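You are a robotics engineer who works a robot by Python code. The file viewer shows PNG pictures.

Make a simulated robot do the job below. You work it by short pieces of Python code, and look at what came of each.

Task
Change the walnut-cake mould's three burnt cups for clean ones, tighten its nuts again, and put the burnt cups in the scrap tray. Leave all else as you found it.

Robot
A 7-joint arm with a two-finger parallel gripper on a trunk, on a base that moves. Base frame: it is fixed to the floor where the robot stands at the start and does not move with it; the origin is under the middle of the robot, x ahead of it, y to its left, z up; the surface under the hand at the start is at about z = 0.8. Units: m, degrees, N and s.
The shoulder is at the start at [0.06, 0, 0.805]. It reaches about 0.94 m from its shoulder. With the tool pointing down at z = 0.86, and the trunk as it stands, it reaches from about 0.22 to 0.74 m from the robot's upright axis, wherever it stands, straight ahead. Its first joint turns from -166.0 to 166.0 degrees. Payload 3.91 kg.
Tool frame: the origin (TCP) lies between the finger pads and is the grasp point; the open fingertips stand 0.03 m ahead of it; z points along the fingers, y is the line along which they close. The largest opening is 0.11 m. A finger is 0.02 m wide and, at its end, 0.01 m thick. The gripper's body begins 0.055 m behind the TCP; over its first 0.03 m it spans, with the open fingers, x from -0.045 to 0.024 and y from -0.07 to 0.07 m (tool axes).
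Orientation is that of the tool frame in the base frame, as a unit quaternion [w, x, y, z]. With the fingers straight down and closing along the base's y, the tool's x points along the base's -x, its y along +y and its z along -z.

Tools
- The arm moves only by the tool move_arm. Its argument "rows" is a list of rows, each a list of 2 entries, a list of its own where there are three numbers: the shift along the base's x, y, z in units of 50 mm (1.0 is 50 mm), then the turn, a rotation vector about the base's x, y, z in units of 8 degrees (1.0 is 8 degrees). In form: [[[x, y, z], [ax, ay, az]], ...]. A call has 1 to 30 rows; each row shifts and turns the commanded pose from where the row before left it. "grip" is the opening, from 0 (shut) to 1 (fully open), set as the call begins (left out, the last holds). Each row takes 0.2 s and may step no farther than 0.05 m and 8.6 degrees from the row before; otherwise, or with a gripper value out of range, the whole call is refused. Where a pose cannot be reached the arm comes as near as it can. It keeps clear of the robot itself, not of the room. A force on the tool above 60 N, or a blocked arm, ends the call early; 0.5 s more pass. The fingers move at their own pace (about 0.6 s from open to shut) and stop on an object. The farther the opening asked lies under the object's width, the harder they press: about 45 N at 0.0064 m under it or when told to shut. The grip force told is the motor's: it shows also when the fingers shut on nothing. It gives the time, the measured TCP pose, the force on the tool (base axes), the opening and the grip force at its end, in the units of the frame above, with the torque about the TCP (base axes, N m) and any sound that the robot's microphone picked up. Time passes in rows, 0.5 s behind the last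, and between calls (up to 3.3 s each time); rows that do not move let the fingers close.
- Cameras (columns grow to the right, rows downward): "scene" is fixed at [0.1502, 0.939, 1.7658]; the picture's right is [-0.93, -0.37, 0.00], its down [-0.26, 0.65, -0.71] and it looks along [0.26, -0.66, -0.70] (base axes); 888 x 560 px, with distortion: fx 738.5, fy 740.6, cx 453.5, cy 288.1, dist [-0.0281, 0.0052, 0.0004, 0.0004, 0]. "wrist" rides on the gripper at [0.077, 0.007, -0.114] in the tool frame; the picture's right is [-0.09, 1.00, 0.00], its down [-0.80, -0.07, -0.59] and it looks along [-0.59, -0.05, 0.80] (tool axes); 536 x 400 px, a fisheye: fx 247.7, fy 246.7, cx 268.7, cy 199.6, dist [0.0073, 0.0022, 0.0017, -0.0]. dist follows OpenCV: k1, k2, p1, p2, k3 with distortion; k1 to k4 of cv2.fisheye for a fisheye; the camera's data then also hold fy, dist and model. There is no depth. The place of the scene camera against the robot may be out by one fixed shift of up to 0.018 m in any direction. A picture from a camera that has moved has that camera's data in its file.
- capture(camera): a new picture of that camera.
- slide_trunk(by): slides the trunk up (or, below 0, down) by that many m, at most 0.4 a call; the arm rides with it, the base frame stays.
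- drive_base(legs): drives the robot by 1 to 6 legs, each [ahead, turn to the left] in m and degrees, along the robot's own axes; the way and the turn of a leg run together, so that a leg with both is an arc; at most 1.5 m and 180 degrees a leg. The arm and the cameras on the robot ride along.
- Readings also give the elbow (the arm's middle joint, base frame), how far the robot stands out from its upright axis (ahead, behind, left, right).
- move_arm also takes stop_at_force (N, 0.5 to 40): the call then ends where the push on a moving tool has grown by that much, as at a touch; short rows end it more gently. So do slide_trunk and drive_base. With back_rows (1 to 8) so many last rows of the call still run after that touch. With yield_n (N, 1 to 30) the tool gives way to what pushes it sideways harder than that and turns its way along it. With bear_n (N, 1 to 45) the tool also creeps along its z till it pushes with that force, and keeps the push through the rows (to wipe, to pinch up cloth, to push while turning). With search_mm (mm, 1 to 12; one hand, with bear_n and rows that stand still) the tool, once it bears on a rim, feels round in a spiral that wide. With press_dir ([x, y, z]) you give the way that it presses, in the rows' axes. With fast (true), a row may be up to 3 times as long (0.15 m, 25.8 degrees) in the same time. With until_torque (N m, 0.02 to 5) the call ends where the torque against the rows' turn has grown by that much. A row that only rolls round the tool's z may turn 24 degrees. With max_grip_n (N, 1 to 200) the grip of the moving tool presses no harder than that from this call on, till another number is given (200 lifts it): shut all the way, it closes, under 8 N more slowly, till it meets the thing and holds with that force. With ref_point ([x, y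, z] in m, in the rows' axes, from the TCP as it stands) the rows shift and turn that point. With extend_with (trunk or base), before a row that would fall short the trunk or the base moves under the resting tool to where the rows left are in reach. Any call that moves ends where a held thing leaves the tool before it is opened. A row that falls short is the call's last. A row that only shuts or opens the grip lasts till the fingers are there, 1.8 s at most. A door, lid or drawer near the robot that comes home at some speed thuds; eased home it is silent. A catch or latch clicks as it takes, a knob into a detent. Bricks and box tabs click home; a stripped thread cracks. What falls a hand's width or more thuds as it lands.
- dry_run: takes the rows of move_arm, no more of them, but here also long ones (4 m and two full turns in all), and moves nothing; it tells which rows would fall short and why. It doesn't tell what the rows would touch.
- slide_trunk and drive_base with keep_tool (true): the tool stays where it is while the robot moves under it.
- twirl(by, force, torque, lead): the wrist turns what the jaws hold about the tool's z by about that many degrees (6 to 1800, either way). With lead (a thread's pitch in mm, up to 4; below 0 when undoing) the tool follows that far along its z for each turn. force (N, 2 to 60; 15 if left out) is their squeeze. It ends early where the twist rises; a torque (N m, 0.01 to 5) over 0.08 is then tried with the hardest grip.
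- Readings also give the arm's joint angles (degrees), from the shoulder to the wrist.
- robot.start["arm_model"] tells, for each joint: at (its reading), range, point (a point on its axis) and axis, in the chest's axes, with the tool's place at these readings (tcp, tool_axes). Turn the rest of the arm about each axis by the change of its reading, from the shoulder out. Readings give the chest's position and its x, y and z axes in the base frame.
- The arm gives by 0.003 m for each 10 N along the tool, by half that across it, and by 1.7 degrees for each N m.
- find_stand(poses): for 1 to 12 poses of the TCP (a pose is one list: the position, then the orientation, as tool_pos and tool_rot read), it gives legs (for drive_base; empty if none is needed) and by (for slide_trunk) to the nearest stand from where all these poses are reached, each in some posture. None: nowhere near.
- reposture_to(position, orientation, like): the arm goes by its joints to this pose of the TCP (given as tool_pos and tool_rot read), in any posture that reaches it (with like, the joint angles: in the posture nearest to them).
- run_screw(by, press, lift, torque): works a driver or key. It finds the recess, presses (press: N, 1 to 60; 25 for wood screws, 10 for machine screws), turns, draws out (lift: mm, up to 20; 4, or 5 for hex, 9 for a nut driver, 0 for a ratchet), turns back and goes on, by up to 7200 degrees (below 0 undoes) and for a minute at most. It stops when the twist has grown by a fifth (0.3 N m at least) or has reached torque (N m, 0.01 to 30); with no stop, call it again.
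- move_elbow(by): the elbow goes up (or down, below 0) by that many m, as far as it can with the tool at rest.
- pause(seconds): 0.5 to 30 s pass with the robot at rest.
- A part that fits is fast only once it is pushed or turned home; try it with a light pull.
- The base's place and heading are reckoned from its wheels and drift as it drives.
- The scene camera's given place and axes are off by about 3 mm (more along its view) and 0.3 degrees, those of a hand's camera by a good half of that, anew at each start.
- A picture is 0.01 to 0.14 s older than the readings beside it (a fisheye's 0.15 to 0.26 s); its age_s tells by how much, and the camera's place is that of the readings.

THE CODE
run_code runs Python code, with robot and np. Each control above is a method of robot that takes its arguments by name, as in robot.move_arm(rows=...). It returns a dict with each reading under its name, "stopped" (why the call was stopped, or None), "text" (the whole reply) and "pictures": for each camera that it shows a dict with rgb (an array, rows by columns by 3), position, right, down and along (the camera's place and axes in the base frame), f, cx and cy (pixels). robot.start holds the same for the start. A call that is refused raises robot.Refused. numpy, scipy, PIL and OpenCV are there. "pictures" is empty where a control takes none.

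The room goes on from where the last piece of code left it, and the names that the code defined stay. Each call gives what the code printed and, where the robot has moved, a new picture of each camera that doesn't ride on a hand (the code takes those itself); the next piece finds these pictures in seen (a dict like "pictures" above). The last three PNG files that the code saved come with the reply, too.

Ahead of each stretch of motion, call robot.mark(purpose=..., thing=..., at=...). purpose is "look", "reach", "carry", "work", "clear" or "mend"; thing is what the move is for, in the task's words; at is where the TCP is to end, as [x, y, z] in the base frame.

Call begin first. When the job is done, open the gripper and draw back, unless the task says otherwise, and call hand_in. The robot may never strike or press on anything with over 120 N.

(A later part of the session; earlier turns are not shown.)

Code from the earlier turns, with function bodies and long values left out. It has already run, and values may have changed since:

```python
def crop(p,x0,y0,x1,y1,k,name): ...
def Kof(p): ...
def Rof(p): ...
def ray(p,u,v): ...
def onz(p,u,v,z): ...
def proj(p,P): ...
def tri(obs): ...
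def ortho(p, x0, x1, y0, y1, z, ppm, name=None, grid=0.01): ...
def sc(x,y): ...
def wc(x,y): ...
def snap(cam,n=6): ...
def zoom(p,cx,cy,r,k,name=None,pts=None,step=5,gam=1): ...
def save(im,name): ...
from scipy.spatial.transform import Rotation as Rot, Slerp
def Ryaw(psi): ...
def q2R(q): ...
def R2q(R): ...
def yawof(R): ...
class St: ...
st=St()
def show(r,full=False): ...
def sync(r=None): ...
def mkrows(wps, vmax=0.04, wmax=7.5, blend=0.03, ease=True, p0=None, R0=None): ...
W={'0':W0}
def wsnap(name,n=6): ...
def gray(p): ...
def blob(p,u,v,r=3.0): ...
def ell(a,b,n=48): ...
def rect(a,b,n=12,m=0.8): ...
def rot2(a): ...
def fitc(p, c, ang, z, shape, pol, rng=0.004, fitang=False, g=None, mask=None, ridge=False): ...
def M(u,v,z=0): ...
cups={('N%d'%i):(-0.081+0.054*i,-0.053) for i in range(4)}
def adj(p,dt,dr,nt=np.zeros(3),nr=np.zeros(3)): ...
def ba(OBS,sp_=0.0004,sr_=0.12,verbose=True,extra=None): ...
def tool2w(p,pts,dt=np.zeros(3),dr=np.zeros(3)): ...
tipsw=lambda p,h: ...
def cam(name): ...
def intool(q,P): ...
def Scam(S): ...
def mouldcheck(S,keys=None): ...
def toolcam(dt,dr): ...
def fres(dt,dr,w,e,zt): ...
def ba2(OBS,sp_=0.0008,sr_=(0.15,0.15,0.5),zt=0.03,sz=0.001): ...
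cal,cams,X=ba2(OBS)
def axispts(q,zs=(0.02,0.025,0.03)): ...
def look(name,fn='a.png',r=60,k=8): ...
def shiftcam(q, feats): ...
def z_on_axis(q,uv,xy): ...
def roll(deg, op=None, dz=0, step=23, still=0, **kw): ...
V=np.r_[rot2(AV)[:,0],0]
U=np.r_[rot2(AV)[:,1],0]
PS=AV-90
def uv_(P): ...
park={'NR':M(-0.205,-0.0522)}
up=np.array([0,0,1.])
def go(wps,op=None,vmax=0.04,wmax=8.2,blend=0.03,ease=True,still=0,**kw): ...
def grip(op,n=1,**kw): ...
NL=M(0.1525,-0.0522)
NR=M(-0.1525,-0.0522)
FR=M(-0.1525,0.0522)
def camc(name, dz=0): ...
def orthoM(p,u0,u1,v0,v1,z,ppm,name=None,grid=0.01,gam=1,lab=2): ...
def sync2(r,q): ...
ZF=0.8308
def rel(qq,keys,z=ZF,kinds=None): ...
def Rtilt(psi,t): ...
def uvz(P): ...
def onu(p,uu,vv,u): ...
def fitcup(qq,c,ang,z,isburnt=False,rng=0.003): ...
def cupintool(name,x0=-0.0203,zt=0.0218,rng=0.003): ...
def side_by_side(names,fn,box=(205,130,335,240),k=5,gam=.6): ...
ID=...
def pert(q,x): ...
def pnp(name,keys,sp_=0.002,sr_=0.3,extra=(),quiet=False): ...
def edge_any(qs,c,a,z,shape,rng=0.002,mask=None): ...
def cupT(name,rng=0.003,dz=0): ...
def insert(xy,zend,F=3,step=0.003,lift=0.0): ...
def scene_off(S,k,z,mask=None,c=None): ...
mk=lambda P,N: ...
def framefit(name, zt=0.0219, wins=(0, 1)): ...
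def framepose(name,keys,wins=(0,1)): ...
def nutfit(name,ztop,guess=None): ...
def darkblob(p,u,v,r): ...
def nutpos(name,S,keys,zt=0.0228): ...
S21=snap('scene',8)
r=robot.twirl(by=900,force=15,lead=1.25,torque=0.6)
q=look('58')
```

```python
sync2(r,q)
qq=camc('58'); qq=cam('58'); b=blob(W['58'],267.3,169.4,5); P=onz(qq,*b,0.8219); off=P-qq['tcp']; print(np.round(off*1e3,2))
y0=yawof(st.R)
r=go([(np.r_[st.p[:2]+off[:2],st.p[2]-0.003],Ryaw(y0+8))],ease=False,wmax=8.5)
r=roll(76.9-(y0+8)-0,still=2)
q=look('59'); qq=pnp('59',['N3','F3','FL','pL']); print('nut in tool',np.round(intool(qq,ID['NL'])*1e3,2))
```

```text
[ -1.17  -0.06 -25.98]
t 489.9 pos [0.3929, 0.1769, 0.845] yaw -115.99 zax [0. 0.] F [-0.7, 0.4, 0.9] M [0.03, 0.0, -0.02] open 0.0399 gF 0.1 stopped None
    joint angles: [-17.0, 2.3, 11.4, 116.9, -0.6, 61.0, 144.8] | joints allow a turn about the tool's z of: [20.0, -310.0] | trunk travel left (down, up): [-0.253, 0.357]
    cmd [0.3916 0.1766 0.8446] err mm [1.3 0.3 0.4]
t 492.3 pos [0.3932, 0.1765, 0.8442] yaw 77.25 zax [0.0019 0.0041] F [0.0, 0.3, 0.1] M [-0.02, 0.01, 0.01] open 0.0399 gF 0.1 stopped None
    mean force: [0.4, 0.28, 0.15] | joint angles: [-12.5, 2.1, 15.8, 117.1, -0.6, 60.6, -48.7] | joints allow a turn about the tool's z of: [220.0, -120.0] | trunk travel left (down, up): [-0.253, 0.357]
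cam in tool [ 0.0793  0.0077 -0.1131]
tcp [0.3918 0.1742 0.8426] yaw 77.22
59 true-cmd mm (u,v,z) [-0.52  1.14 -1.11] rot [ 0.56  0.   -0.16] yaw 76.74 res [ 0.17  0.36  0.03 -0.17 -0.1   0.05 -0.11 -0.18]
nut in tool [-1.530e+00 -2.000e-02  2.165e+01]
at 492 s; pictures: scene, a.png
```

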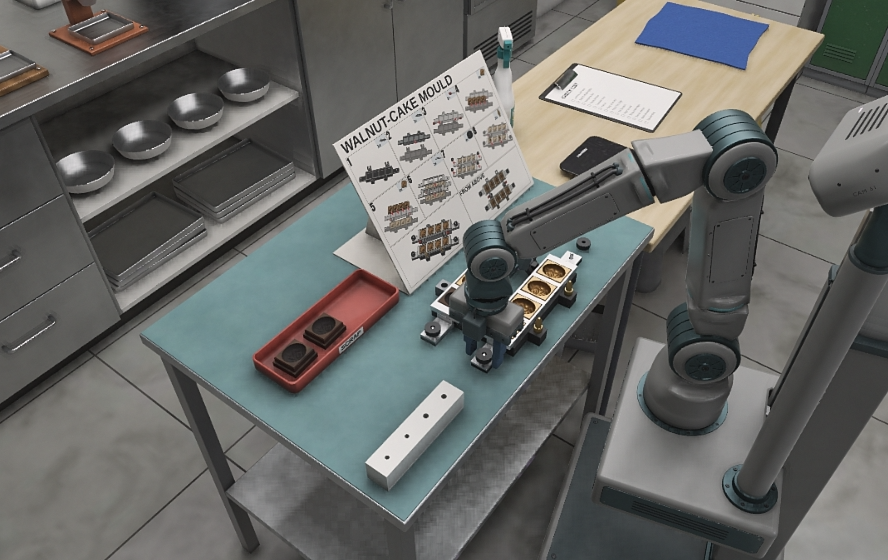

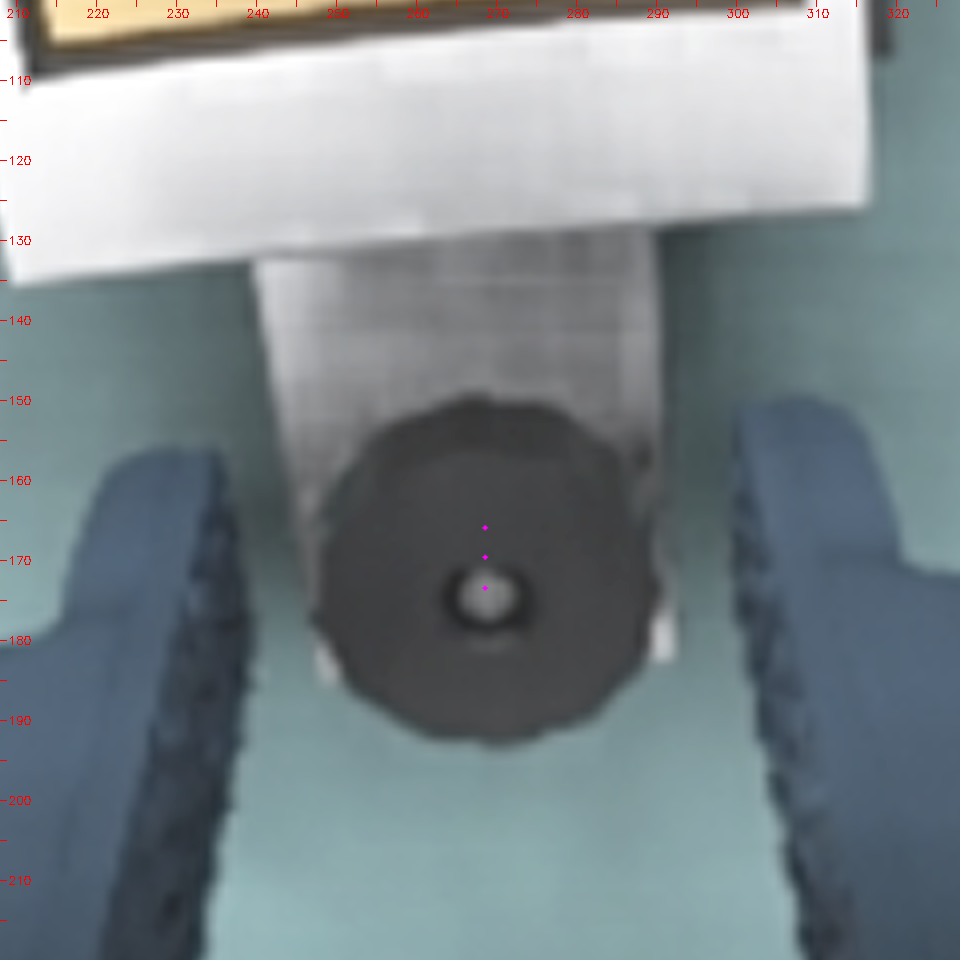

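```python
r=go([(st.p+0.0013*U-0.0005*up,None)],ease=False,op=0.034)
r=grip(0.0,n=2,max_grip_n=200)
def tighten(deg,step,tq):
    n=int(round(deg/step)); ax=-st.R.as_matrix()[:,2]
    rows=[[[0,0,0],list(map(float,-ax*step/8))]]*n
    r=robot.move_arm(rows=rows,until_torque=tq); show(r)
    y=yawof(q2R(r['tool_rot'])); y0=yawof(st.R); d=(y-y0+180)%360-180 if r['stopped'] else -n*step
    st.R=Rot.from_rotvec(ax*np.radians(d))*st.R; print('turned',round(-d,1)); return r
r=tighten(40,2,0.45)
q=look('60')
```

```text
t 493.0 pos [0.3915, 0.1782, 0.8446] yaw 77.25 zax [0.0019 0.0041] F [-0.5, -0.4, -0.6] M [-0.02, 0.02, 0.02] open 0.0337 gF 0.0 stopped None
    joint angles: [-12.7, 2.1, 15.9, 117.1, -0.6, 60.6, -48.3] | joints allow a turn about the tool's z of: [220.0, -120.0] | trunk travel left (down, up): [-0.253, 0.357]
    cmd [0.3918 0.1779 0.8441] err mm [-0.3  0.3  0.5]
t 493.8 pos [0.3917, 0.1782, 0.8445] yaw 77.25 zax [0.0047 0.0037] F [0.3, -1.3, -0.2] M [-0.03, -0.08, 0.01] open 0.0258 gF 44.5 stopped None
    mean force: [0.34, -0.51, 0.17] | joint angles: [-12.7, 2.1, 15.9, 117.1, -0.6, 60.6, -48.3] | joints allow a turn about the tool's z of: [220.0, -120.0] | trunk travel left (down, up): [-0.253, 0.357]
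t 499.3 pos [0.3916, 0.1783, 0.8445] yaw 38.07 zax [ 0.0051 -0.0025] F [-0.4, -1.7, 0.7] M [0.05, -0.04, 0.39] open 0.0258 gF 45.0 stopped None
    joint angles: [-13.7, 2.2, 15.0, 117.1, -0.8, 60.7, -9.1] | joints allow a turn about the tool's z of: [180.0, -160.0] | trunk travel left (down, up): [-0.253, 0.357]
turned 40
cam in tool [ 0.0778  0.0056 -0.1138]
tcp [0.3911 0.1773 0.8438] yaw 38.19
at 499 s; pictures: scene, a.png
```

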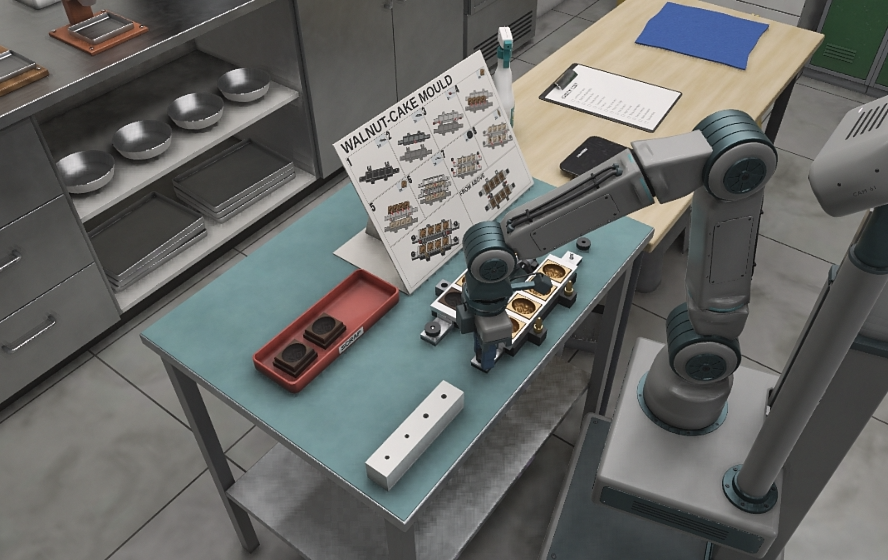

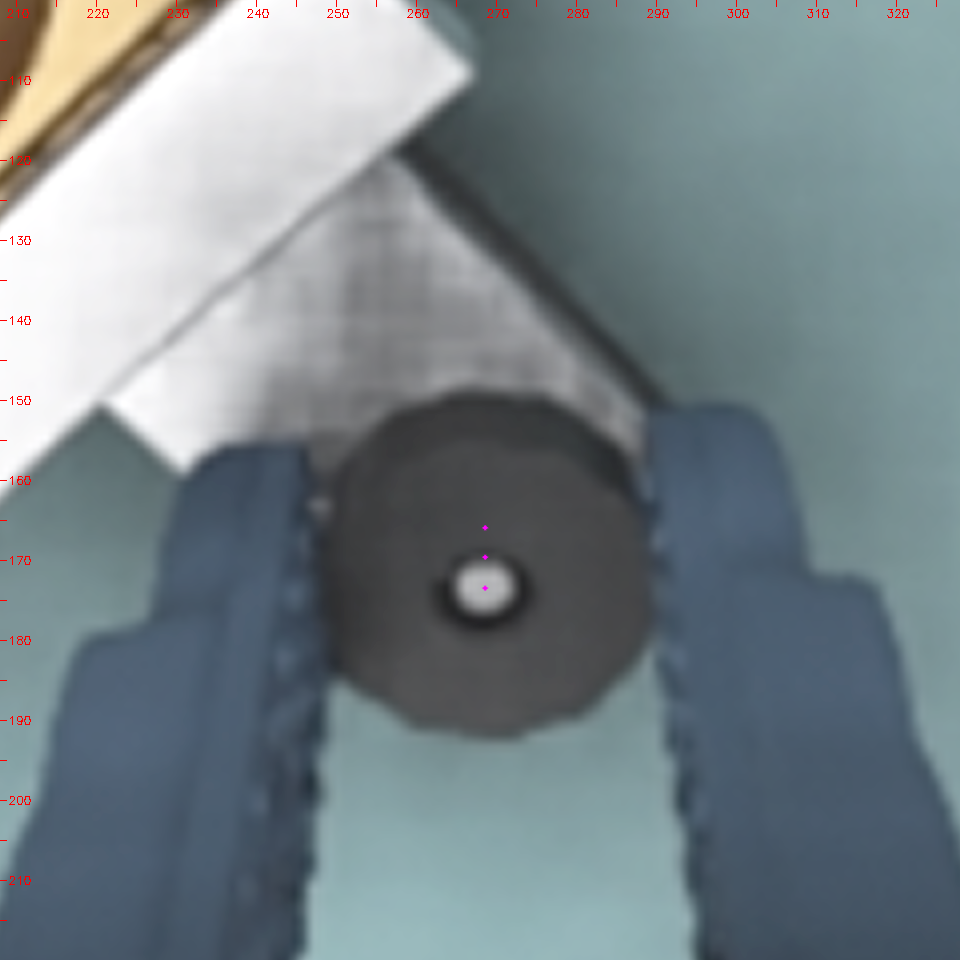

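```python
r=tighten(30,2,0.15)
r2=robot.pause(seconds=0.5); show(r2)
q=look('61')
```

```text
t 503.0 pos [0.3917, 0.1783, 0.8445] yaw 23.07 zax [ 0.0024 -0.0016] F [1.0, -1.1, 1.1] M [0.0, -0.02, 0.02] open 0.0258 gF 44.9 stopped stopped in row 9: the torque grew by the amount asked; the commanded pose is now the measured one
    joint angles: [-14.0, 2.2, 14.6, 117.0, -0.8, 60.7, 5.9] | joints allow a turn about the tool's z of: [160.0, -170.0] | trunk travel left (down, up): [-0.253, 0.357] | stopped in row 9: the torque grew by the amount asked; the commanded pose is now the measured one
turned 13.8
t 503.5 pos [0.3917, 0.1783, 0.8445] yaw 23.18 zax [ 0.0028 -0.0035] F [0.5, -0.3, 0.6] M [-0.05, 0.01, 0.04] open 0.0257 gF 44.8 stopped None
    mean force: [-0.07, -0.19, 0.49] | joint angles: [-14.0, 2.2, 14.6, 117.0, -0.8, 60.7, 5.9] | trunk travel left (down, up): [-0.253, 0.357]
cam in tool [ 0.0769  0.0063 -0.1136]
tcp [0.3918 0.1783 0.8437] yaw 23.28
at 504 s; pictures: scene, a.png
```

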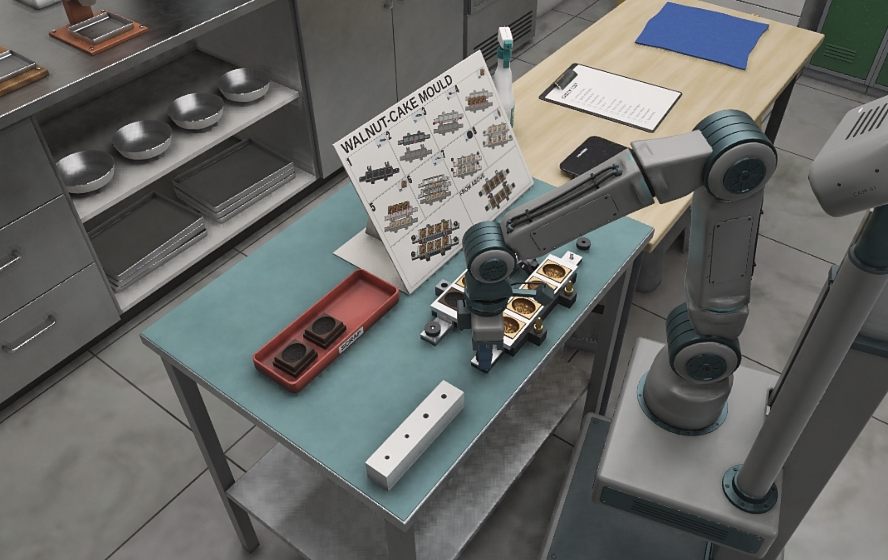

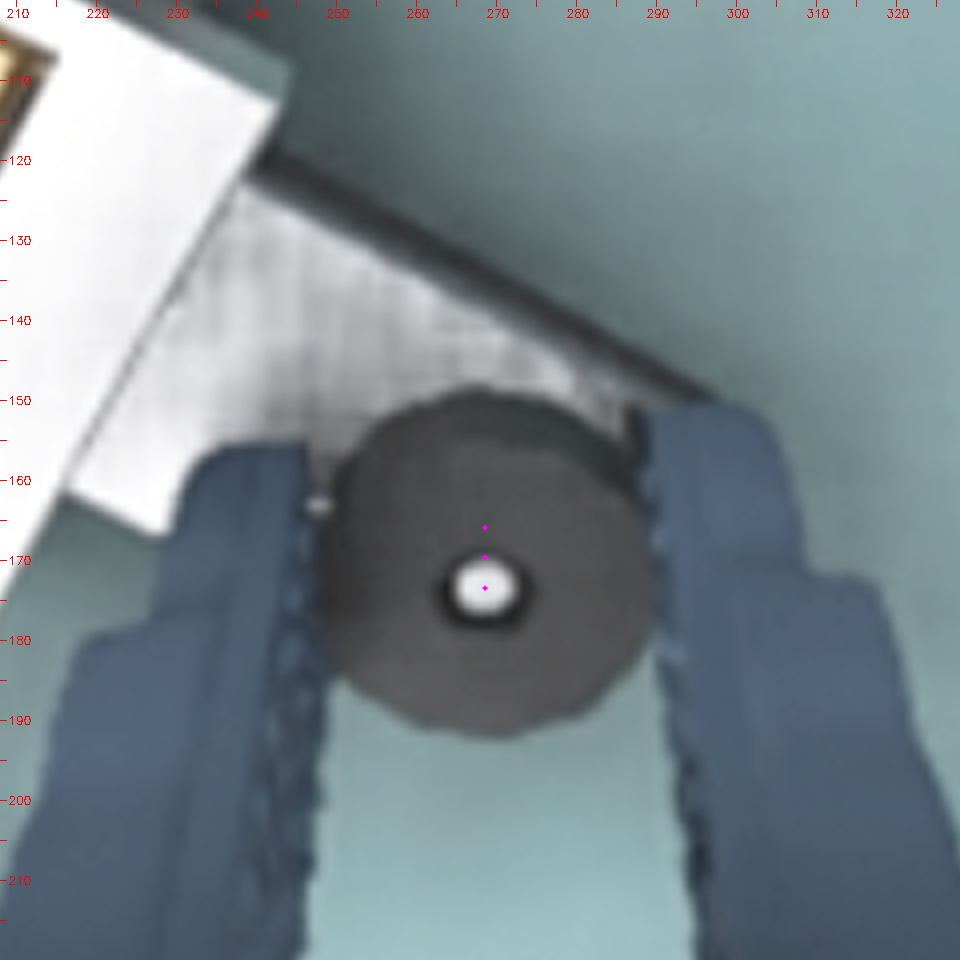

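```python
q=cam('61'); sync2(r2,q)
robot.mark(purpose='clear',thing='near left nut',at=list(map(float,st.p+0.05*up)))
r=grip(0.040)
RL=Ryaw(PS)
robot.mark(purpose='reach',thing='near right nut',at=[*map(float,park['NR'][:2]),0.834])
PR=park['NR']+np.array([0.0007,0.0007,0])
r=go([(np.r_[st.p[:2],0.875],None),(np.r_[st.p[:2],0.905],Ryaw(12)),(M(0,-0.045,0.915),Ryaw(-40)),(PR+0.905*up,Ryaw(PS+8)),(PR+0.858*up,RL)],vmax=0.033,still=2,blend=0.035)
q=look('62'); qq=pnp('62',['NR','FR']); crop(q,0,0,536,400,2,'b.png')
S22=snap('scene',8); qs=Scam(S22)
for k in cups: f=scene_off(S22,k,ZF); print(k,np.round((np.array(uv_(f['c']))-uv_(ID[k]))*1e3,1),f['n'],end='; ')
print(); c1,c2=nutfit('62',0.8128)
```

```text
t 503.9 pos [0.3917, 0.1785, 0.8444] yaw 23.18 zax [ 0.0024 -0.0016] F [0.1, -1.0, -0.4] M [0.0, 0.0, 0.01] open 0.0397 gF 0.0 stopped None
    mean force: [0.16, 0.37, 0.06] | joint angles: [-14.0, 2.2, 14.6, 117.0, -0.8, 60.7, 5.9] | joints allow a turn about the tool's z of: [160.0, -170.0] | trunk travel left (down, up): [-0.253, 0.357]
t 508.1 pos [0.3121, -0.1717, 0.8581] yaw -103.16 zax [-0.0041  0.0019] F [-0.1, 0.4, -0.2] M [-0.01, -0.02, -0.03] open 0.0397 gF 0.0 stopped None
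    mean force: [-0.39, 0.34, -0.41] | joint angles: [20.5, -9.4, -12.1, 126.4, -2.3, 63.0, 71.8] | joints allow a turn about the tool's z of: [100.0, -320.0] | trunk travel left (down, up): [-0.253, 0.357]
    cmd [ 0.3123 -0.1698  0.858 ] err mm [-0.2 -1.9  0.1]
cam in tool [ 0.0769  0.008  -0.1138]
tcp [ 0.3135 -0.1722  0.8575] yaw -103.11
62 true-cmd mm (u,v,z) [ 11.31 -12.84  11.59] rot [ 0.06 -0.32 -5.47] yaw -108.62 res [-0.16 -0.2   0.1   0.22]
N0 [ 0.  -0.4] 34; N1 [ 0.  -0.5] 34; N2 [-0.1 -0.4] 38; N3 [-0.1 -0.1] 43; F0 [0.  0.2] 34; F1 [-0.3  0.1] 30; F2 [ 0.1 -0.1] 34; F3 [-0.3  0.1] 37; 
62 hole [ 1.37 -0.28 45.2 ] [-0.04 -0.27] 22 rim [ 1.48 -0.27 45.2 ] [ 0.   -0.13] 26
at 508 s; pictures: scene, a.png, b.png
```

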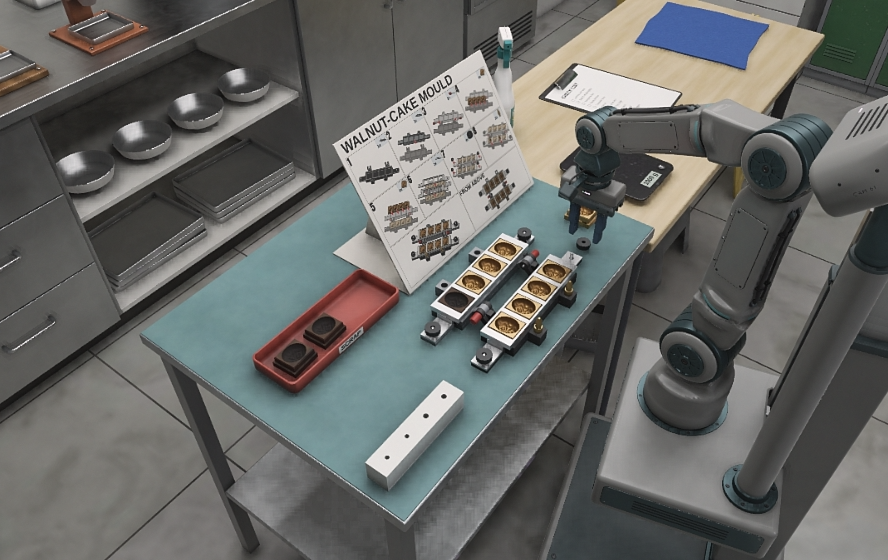

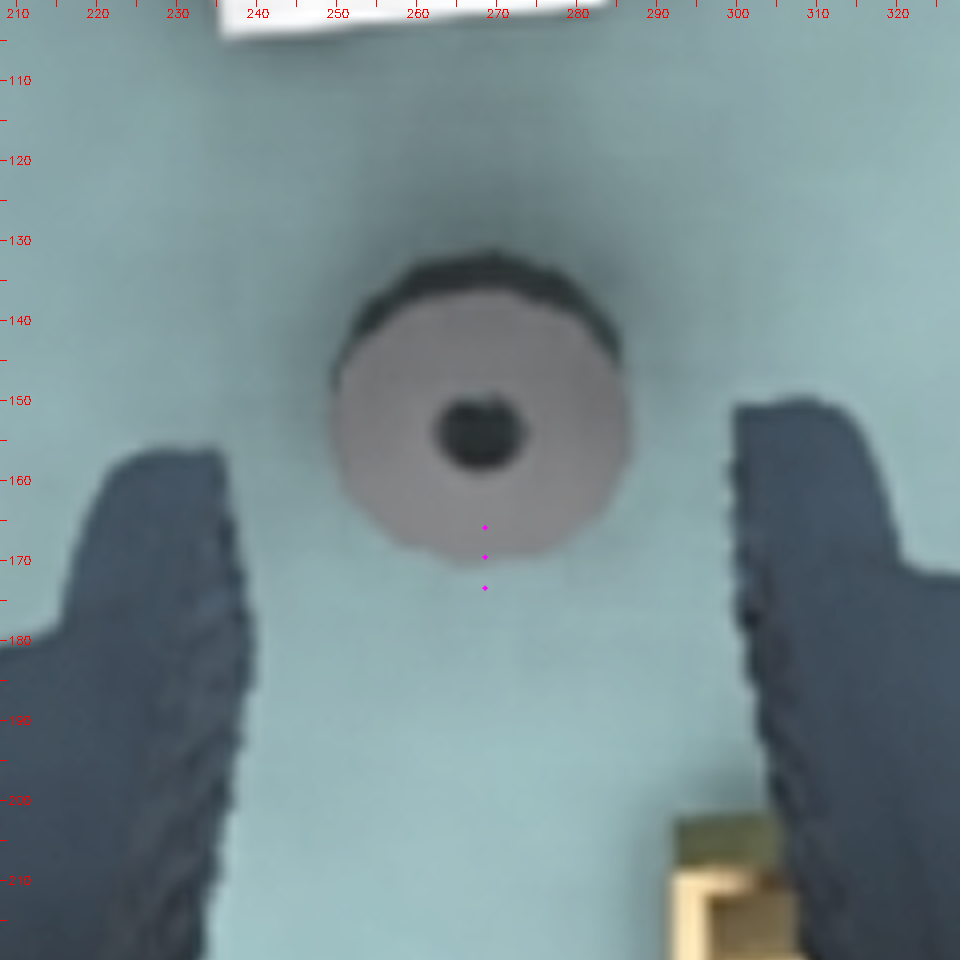

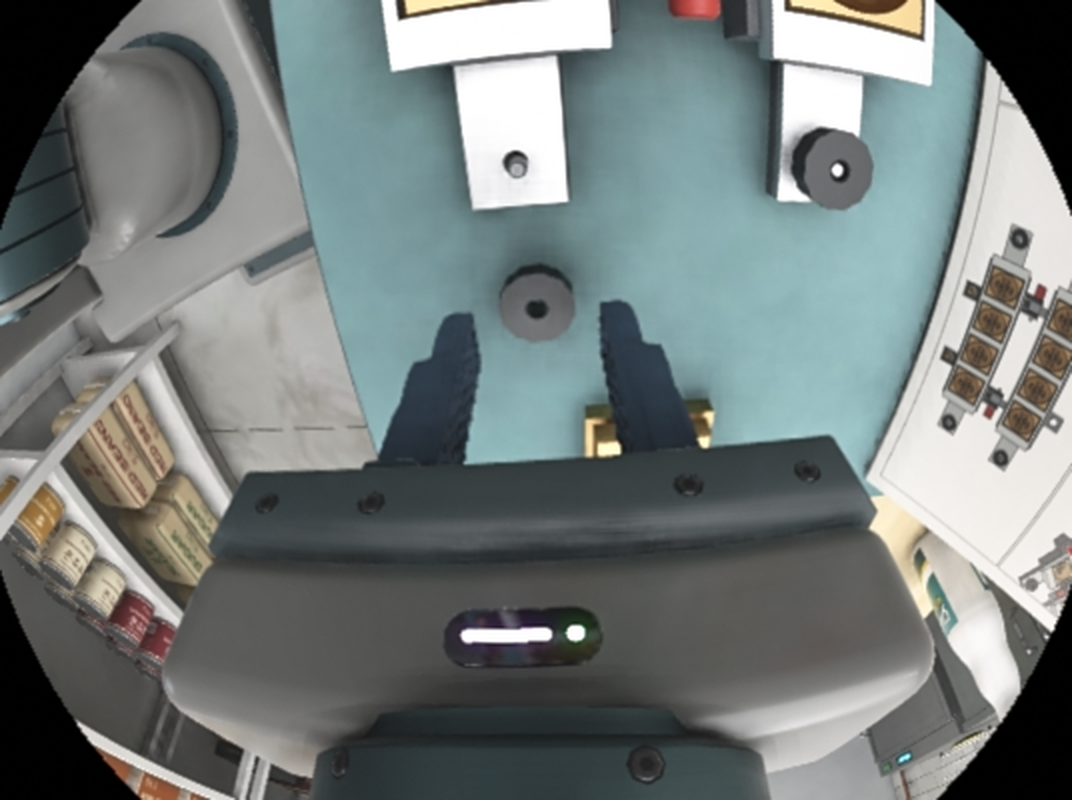

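```python
PN=st.p+0.0014*U-0.0003*V; PN[2]=0.8338
r=go([(PN,None)],vmax=0.012,still=1)
r=grip(0.0); q=look('63',None); nutfit('63',st.p[2]-0.021)
qq=camc('63'); b=darkblob(qq,*proj(qq,ID['NR']-0.004*up)[0],9); print('stud by cmd',uvz(onz(qq,*b,0.816)))
robot.mark(purpose='carry',thing='near right nut',at=[*map(float,NR[:2]),0.850])
HN=NR+0.0008*U
r=go([(np.r_[PN[:2],0.870],None),(HN+0.870*up,None),(HN+0.8605*up,None)],vmax=0.018,blend=0.012,still=2)
q=look('64'); S23=snap('scene',8); P=nutpos('64',S23,['N0','F0','FR','pR'],zt=0.0215)
qs=Scam(S23); zoom(qs,571,250,18,18,'b.png',gam=.6,pts=[proj(qs,P)[0],proj(qs,ID['NR'])[0]]);
```

```text
t 509.4 pos [0.3127, -0.1683, 0.8336] yaw -103.07 zax [-0.0056  0.0006] F [-0.1, 0.1, 0.4] M [0.03, -0.04, 0.01] open 0.0397 gF 0.1 stopped None
    joint angles: [20.5, -7.9, -12.1, 129.3, -2.1, 58.7, 71.7] | joints allow a turn about the tool's z of: [100.0, -250.0] | trunk travel left (down, up): [-0.253, 0.357]
    cmd [ 0.3123 -0.1684  0.8338] err mm [ 0.4  0.1 -0.2]
t 510.0 pos [0.3126, -0.1683, 0.8335] yaw -103.07 zax [-0.0056  0.0006] F [-0.4, 0.3, -0.2] M [0.04, -0.01, 0.01] open 0.0261 gF 44.7 stopped None
    mean force: [0.04, -0.15, 0.0] | joint angles: [20.5, -7.9, -12.1, 129.3, -2.1, 58.7, 71.7] | joints allow a turn about the tool's z of: [100.0, -250.0] | trunk travel left (down, up): [-0.253, 0.357]
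cam in tool [ 0.0761  0.0083 -0.1147]
tcp [ 0.3141 -0.1693  0.8336] yaw -103.05
63 hole [-1.25 -0.06 21.  ] [-0.1   0.01] 24 rim [-1.74 -0.03 21.  ] [-0.55  0.01] 25
stud by cmd (-0.1483, -0.0547, 0.816)
t 511.9 pos [0.3235, -0.119, 0.8597] yaw -103.07 zax [0.0019 0.0041] F [-0.5, 0.3, -1.1] M [0.03, 0.0, -0.01] open 0.0261 gF 44.8 stopped None
    mean force: [-0.11, 0.25, -0.69] | joint angles: [17.3, -12.0, -6.0, 128.3, -1.2, 63.5, 80.4] | joints allow a turn about the tool's z of: [100.0, -330.0] | trunk travel left (down, up): [-0.253, 0.357]
    cmd [ 0.3237 -0.1186  0.8605] err mm [-0.2 -0.4 -0.8]
cam in tool [ 0.078   0.0074 -0.1142]
tcp [ 0.3243 -0.1183  0.8595] yaw -103.05
64 true-cmd mm (u,v,z) [-0.2   1.53 -0.22] rot [-0.03  0.45  0.11] yaw -103.04 res [ 0.31  0.18 -0.17 -0.11  0.01  0.04 -0.16 -0.11]
nut top (-0.1536, -0.051, 0.8385) [0.12 0.12] in tool [-1.7 -0.2 21.8]
at 512 s; pictures: scene, a.png, b.png
```

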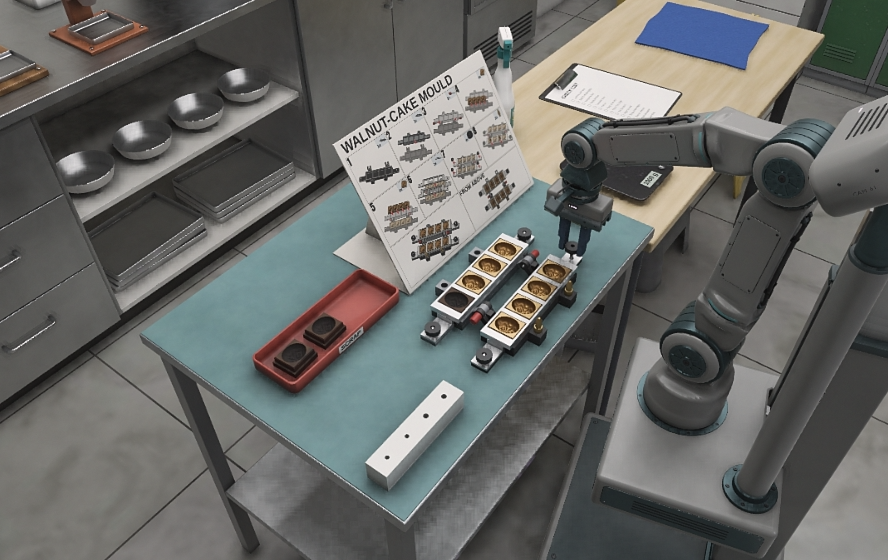

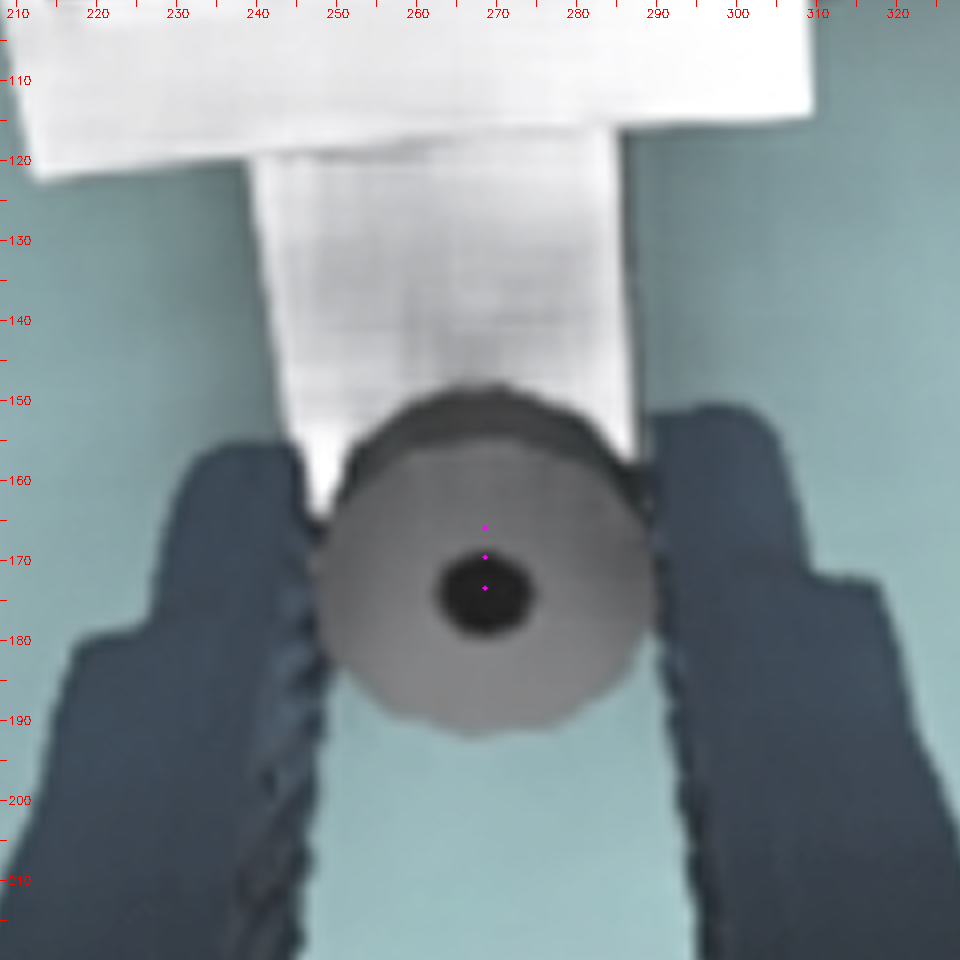

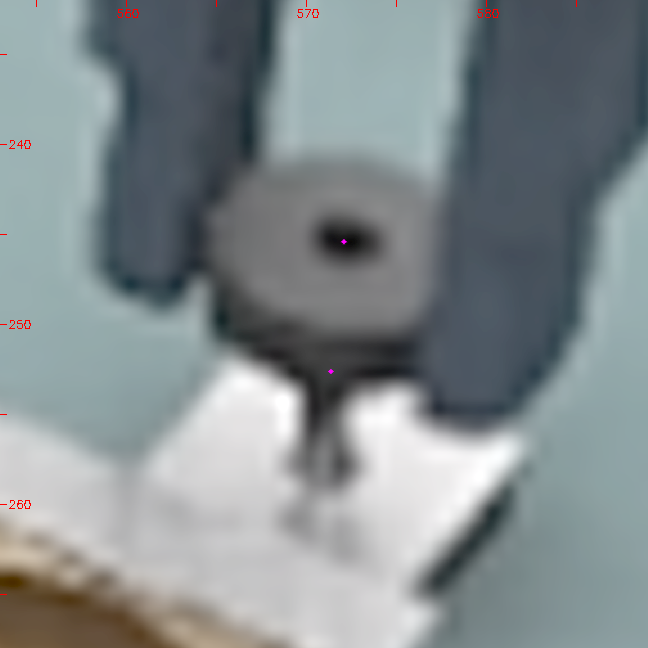

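```python
r=insert(st.p+0.0009*U-0.0012*V,0.845,F=3,step=0.0025)
q=look('65'); S24=snap('scene',8); P=nutpos('65',S24,['N0','F0','FR','pR'],zt=0.0215)
```

```text
t 513.9 pos [0.3229, -0.1172, 0.8501] yaw -103.07 zax [0.0031 0.0025] F [0.4, -0.1, 0.4] M [-0.01, 0.05, 0.0] open 0.0261 gF 45.0 stopped stopped in row 7: the force on the tool changed by as much as was asked; the commanded pose now lies on the row's line, as far along as the tool got
    joint angles: [17.3, -11.5, -6.0, 129.9, -1.2, 61.5, 80.5] | joints allow a turn about the tool's z of: [100.0, -330.0] | trunk travel left (down, up): [-0.253, 0.357] | stopped in row 7: the force on the tool changed by as much as was asked; the commanded pose now lies on the row's line, as far along as the tool got
cam in tool [ 0.0758  0.0082 -0.1139]
tcp [ 0.3239 -0.1187  0.8497] yaw -103.01
65 true-cmd mm (u,v,z) [-0.67  1.24 -0.91] rot [0.03 0.68 0.06] yaw -103.09 res [ 0.38  0.12 -0.15 -0.14 -0.05  0.08 -0.17 -0.07]
nut top (-0.1542, -0.0523, 0.8264) [0.39 0.39] in tool [-2.7  0.1 22.8]
at 514 s; pictures: scene, a.png
```

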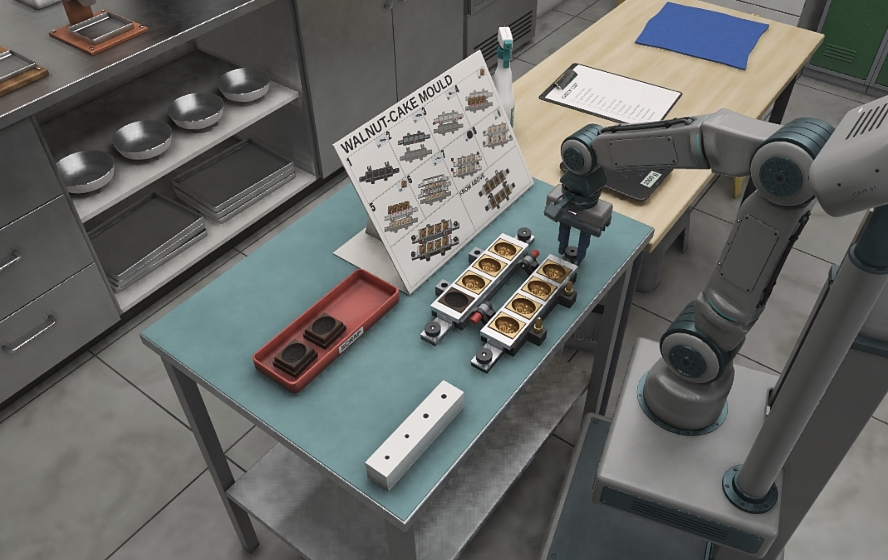

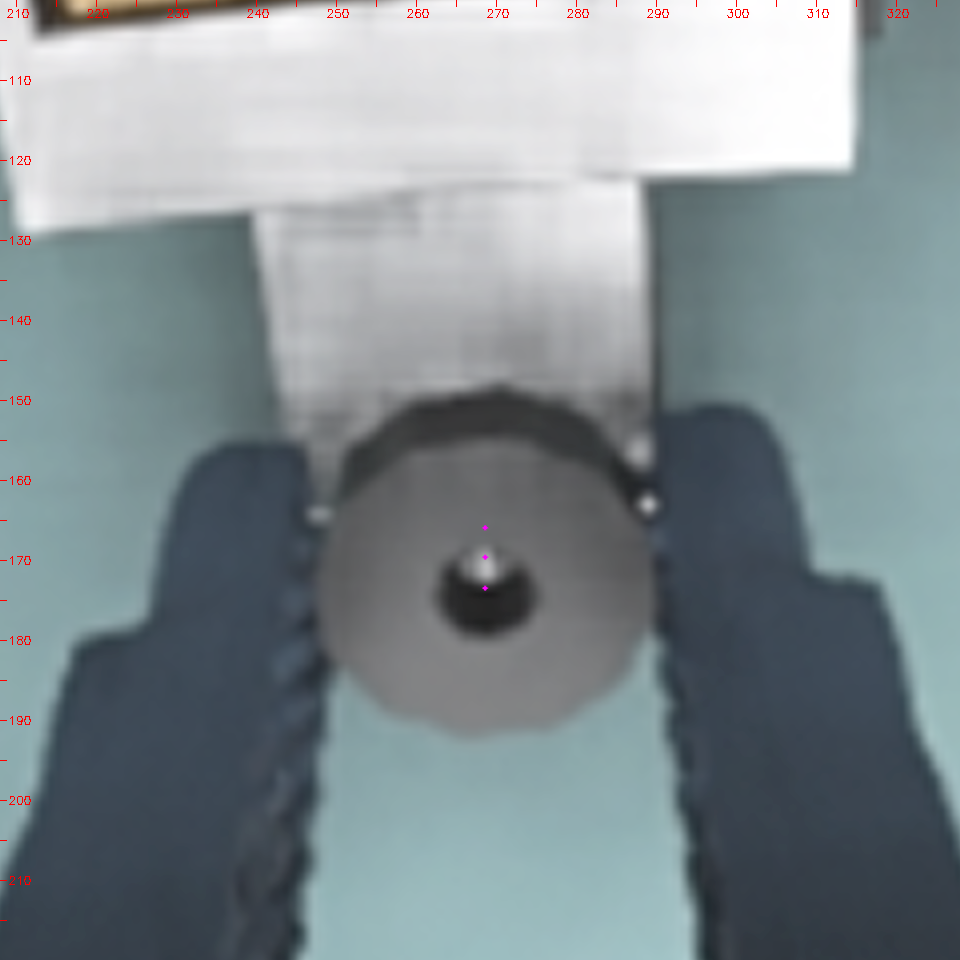

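```python
robot.mark(purpose='work',thing='near right nut',at=[*map(float,NR[:2]),0.844])
r=robot.twirl(by=1800,force=20,lead=1.0,torque=0.55); show(r); sync(r)
q=look('66')
```

```text
t 579.6 pos [0.3209, -0.12, 0.846] yaw 176.45 zax [0.0062 0.0058] F [-1.0, -0.4, -1.4] M [0.01, 0.03, 0.0] open 0.0415 gF 0.1 stopped None
    mean force: [0.19, -0.09, 0.1] | joint angles: [30.7, -11.4, 5.3, 130.4, 1.7, 60.7, 157.2] | trunk travel left (down, up): [-0.253, 0.357] | fingers rolled: 1160.0 | strokes: 7
cam in tool [ 0.0784  0.0056 -0.1144]
tcp [ 0.3226 -0.1192  0.8458] yaw 176.52
at 580 s; pictures: scene, a.png
```

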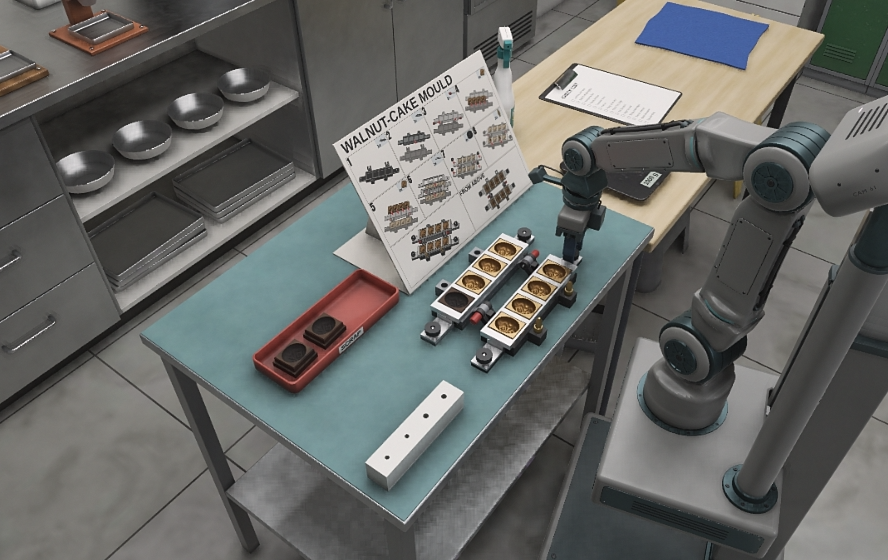

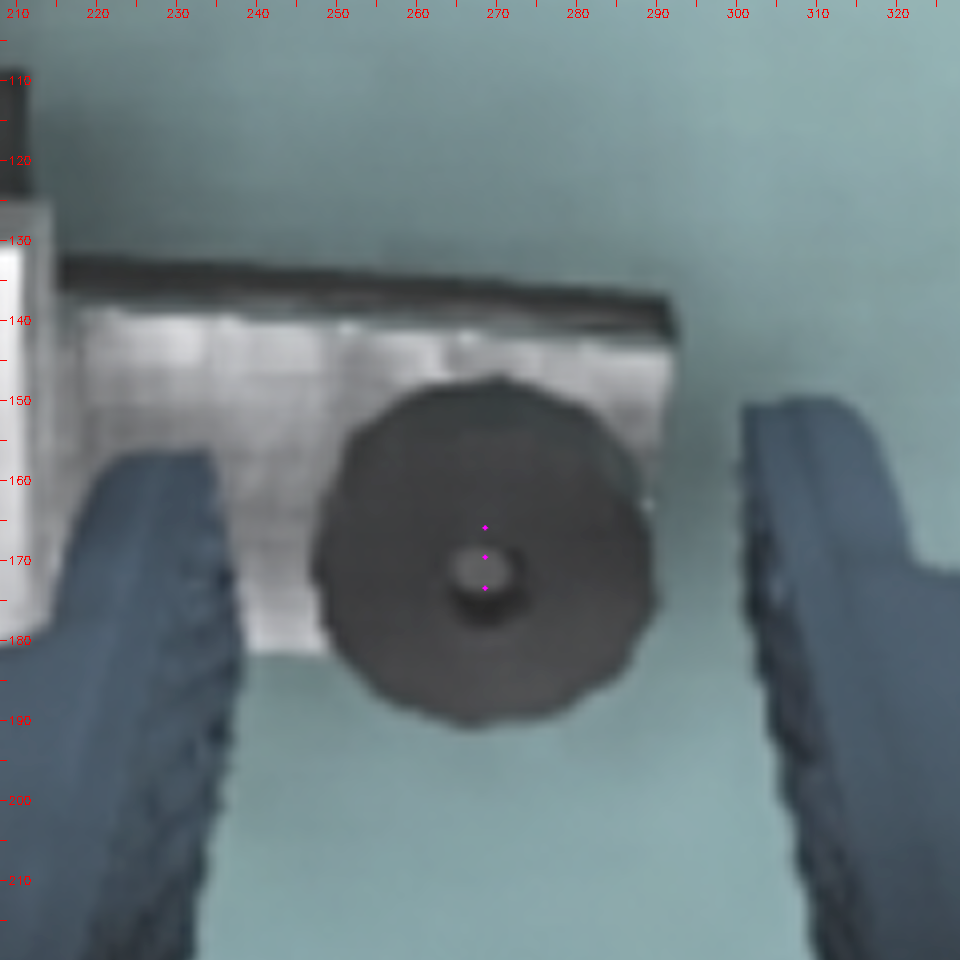

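```python
r=robot.twirl(by=1200,force=20,lead=1.0,torque=0.55); show(r); sync(r)
q=look('67')
```

```text
t 630.2 pos [0.3226, -0.1177, 0.8425] yaw -59.49 zax [-0.0032  0.0065] F [-0.3, 0.9, -0.4] M [-0.02, -0.04, 0.02] open 0.0423 gF 0.0 stopped it turns too hard, or the strokes slip, at about 0.51 N m
    mean force: [0.01, -0.08, 0.01] | joint angles: [15.6, -10.9, -7.7, 130.5, -1.2, 60.7, 36.9] | trunk travel left (down, up): [-0.253, 0.357] | fingers rolled: 398.0 | strokes: 6 | stopped: it turns too hard, or the strokes slip, at about 0.51 N m
cam in tool [ 0.0758  0.0058 -0.1158]
tcp [ 0.3225 -0.1187  0.8435] yaw -59.43
at 630 s; pictures: scene, a.png
```

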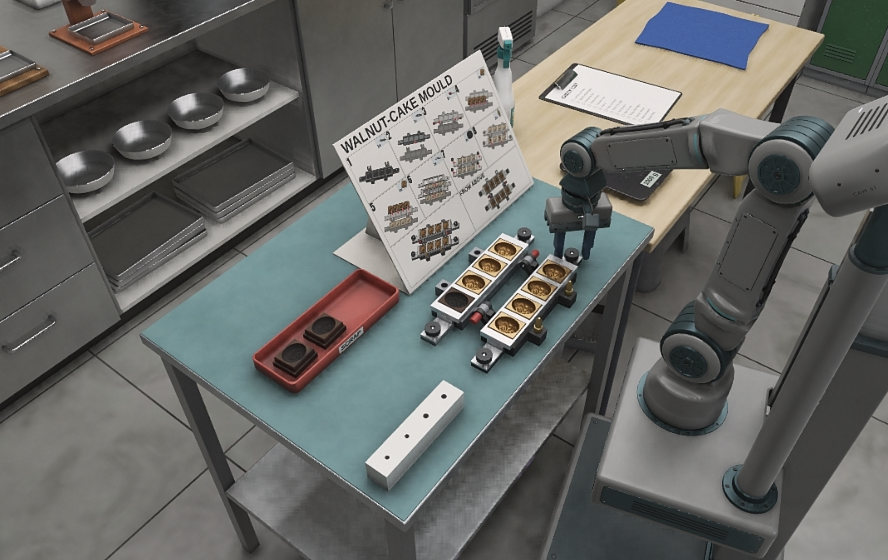

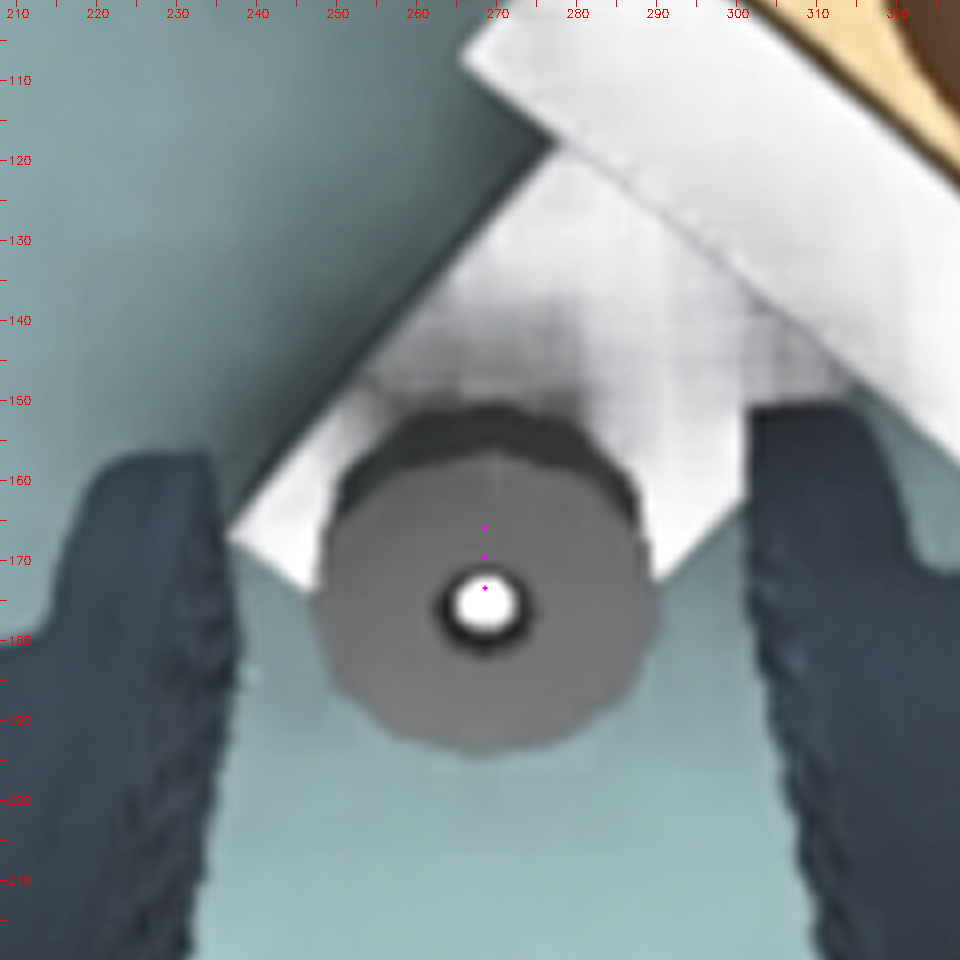

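```python
sync2(r,q); y0=yawof(st.R)
print('board top-left',uvz(onu(cams['S'],333.5,145,0.09)),'bottom-left',uvz(onz(cams['S'],409.5,294,0.7995)))
robot.mark(purpose='reach',thing='far right nut',at=[*map(float,FR[:2]),0.842])
r=go([(st.p+0.022*up,Ryaw(y0)),(st.p+0.036*up,Ryaw(y0-5)),(FR+0.878*up,Ryaw(PS+3)),(FR+0.858*up,RL)],vmax=0.025,blend=0.015,still=2)
q=look('68'); qq=pnp('68',['N0','F0','FR','NR']); print('stud in tool',np.round(intool(qq,ID['FR'])*1e3,2),'tcp',uvz(qq['tcp']))
```

```text
board top-left (0.09, 0.2942, 1.063) bottom-left (0.0928, 0.1472, 0.7995)
t 632.5 pos [0.4267, -0.1418, 0.8576] yaw -102.91 zax [0.0003 0.0028] F [-0.6, 0.2, -0.2] M [0.03, 0.0, -0.01] open 0.0423 gF 0.1 stopped None
    mean force: [-0.27, 0.27, -0.23] | joint angles: [17.4, 3.7, -4.1, 112.8, 0.4, 63.6, 81.3] | joints allow a turn about the tool's z of: [90.0, -250.0] | trunk travel left (down, up): [-0.253, 0.357]
    cmd [ 0.4252 -0.1432  0.858 ] err mm [ 1.5  1.4 -0.4]
cam in tool [ 0.0769  0.0063 -0.1141]
tcp [ 0.4264 -0.1416  0.8571] yaw -102.76
68 true-cmd mm (u,v,z) [ 0.4   1.17 -1.6 ] rot [-0.09  0.07  0.28] yaw -102.87 res [ 0.1   0.11  0.06 -0.12 -0.09 -0.02 -0.03  0.05]
stud in tool [-0.33 -1.14 34.5 ] tcp (-0.1521, 0.0534, 0.8564)
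at 633 s; pictures: scene, a.png
```

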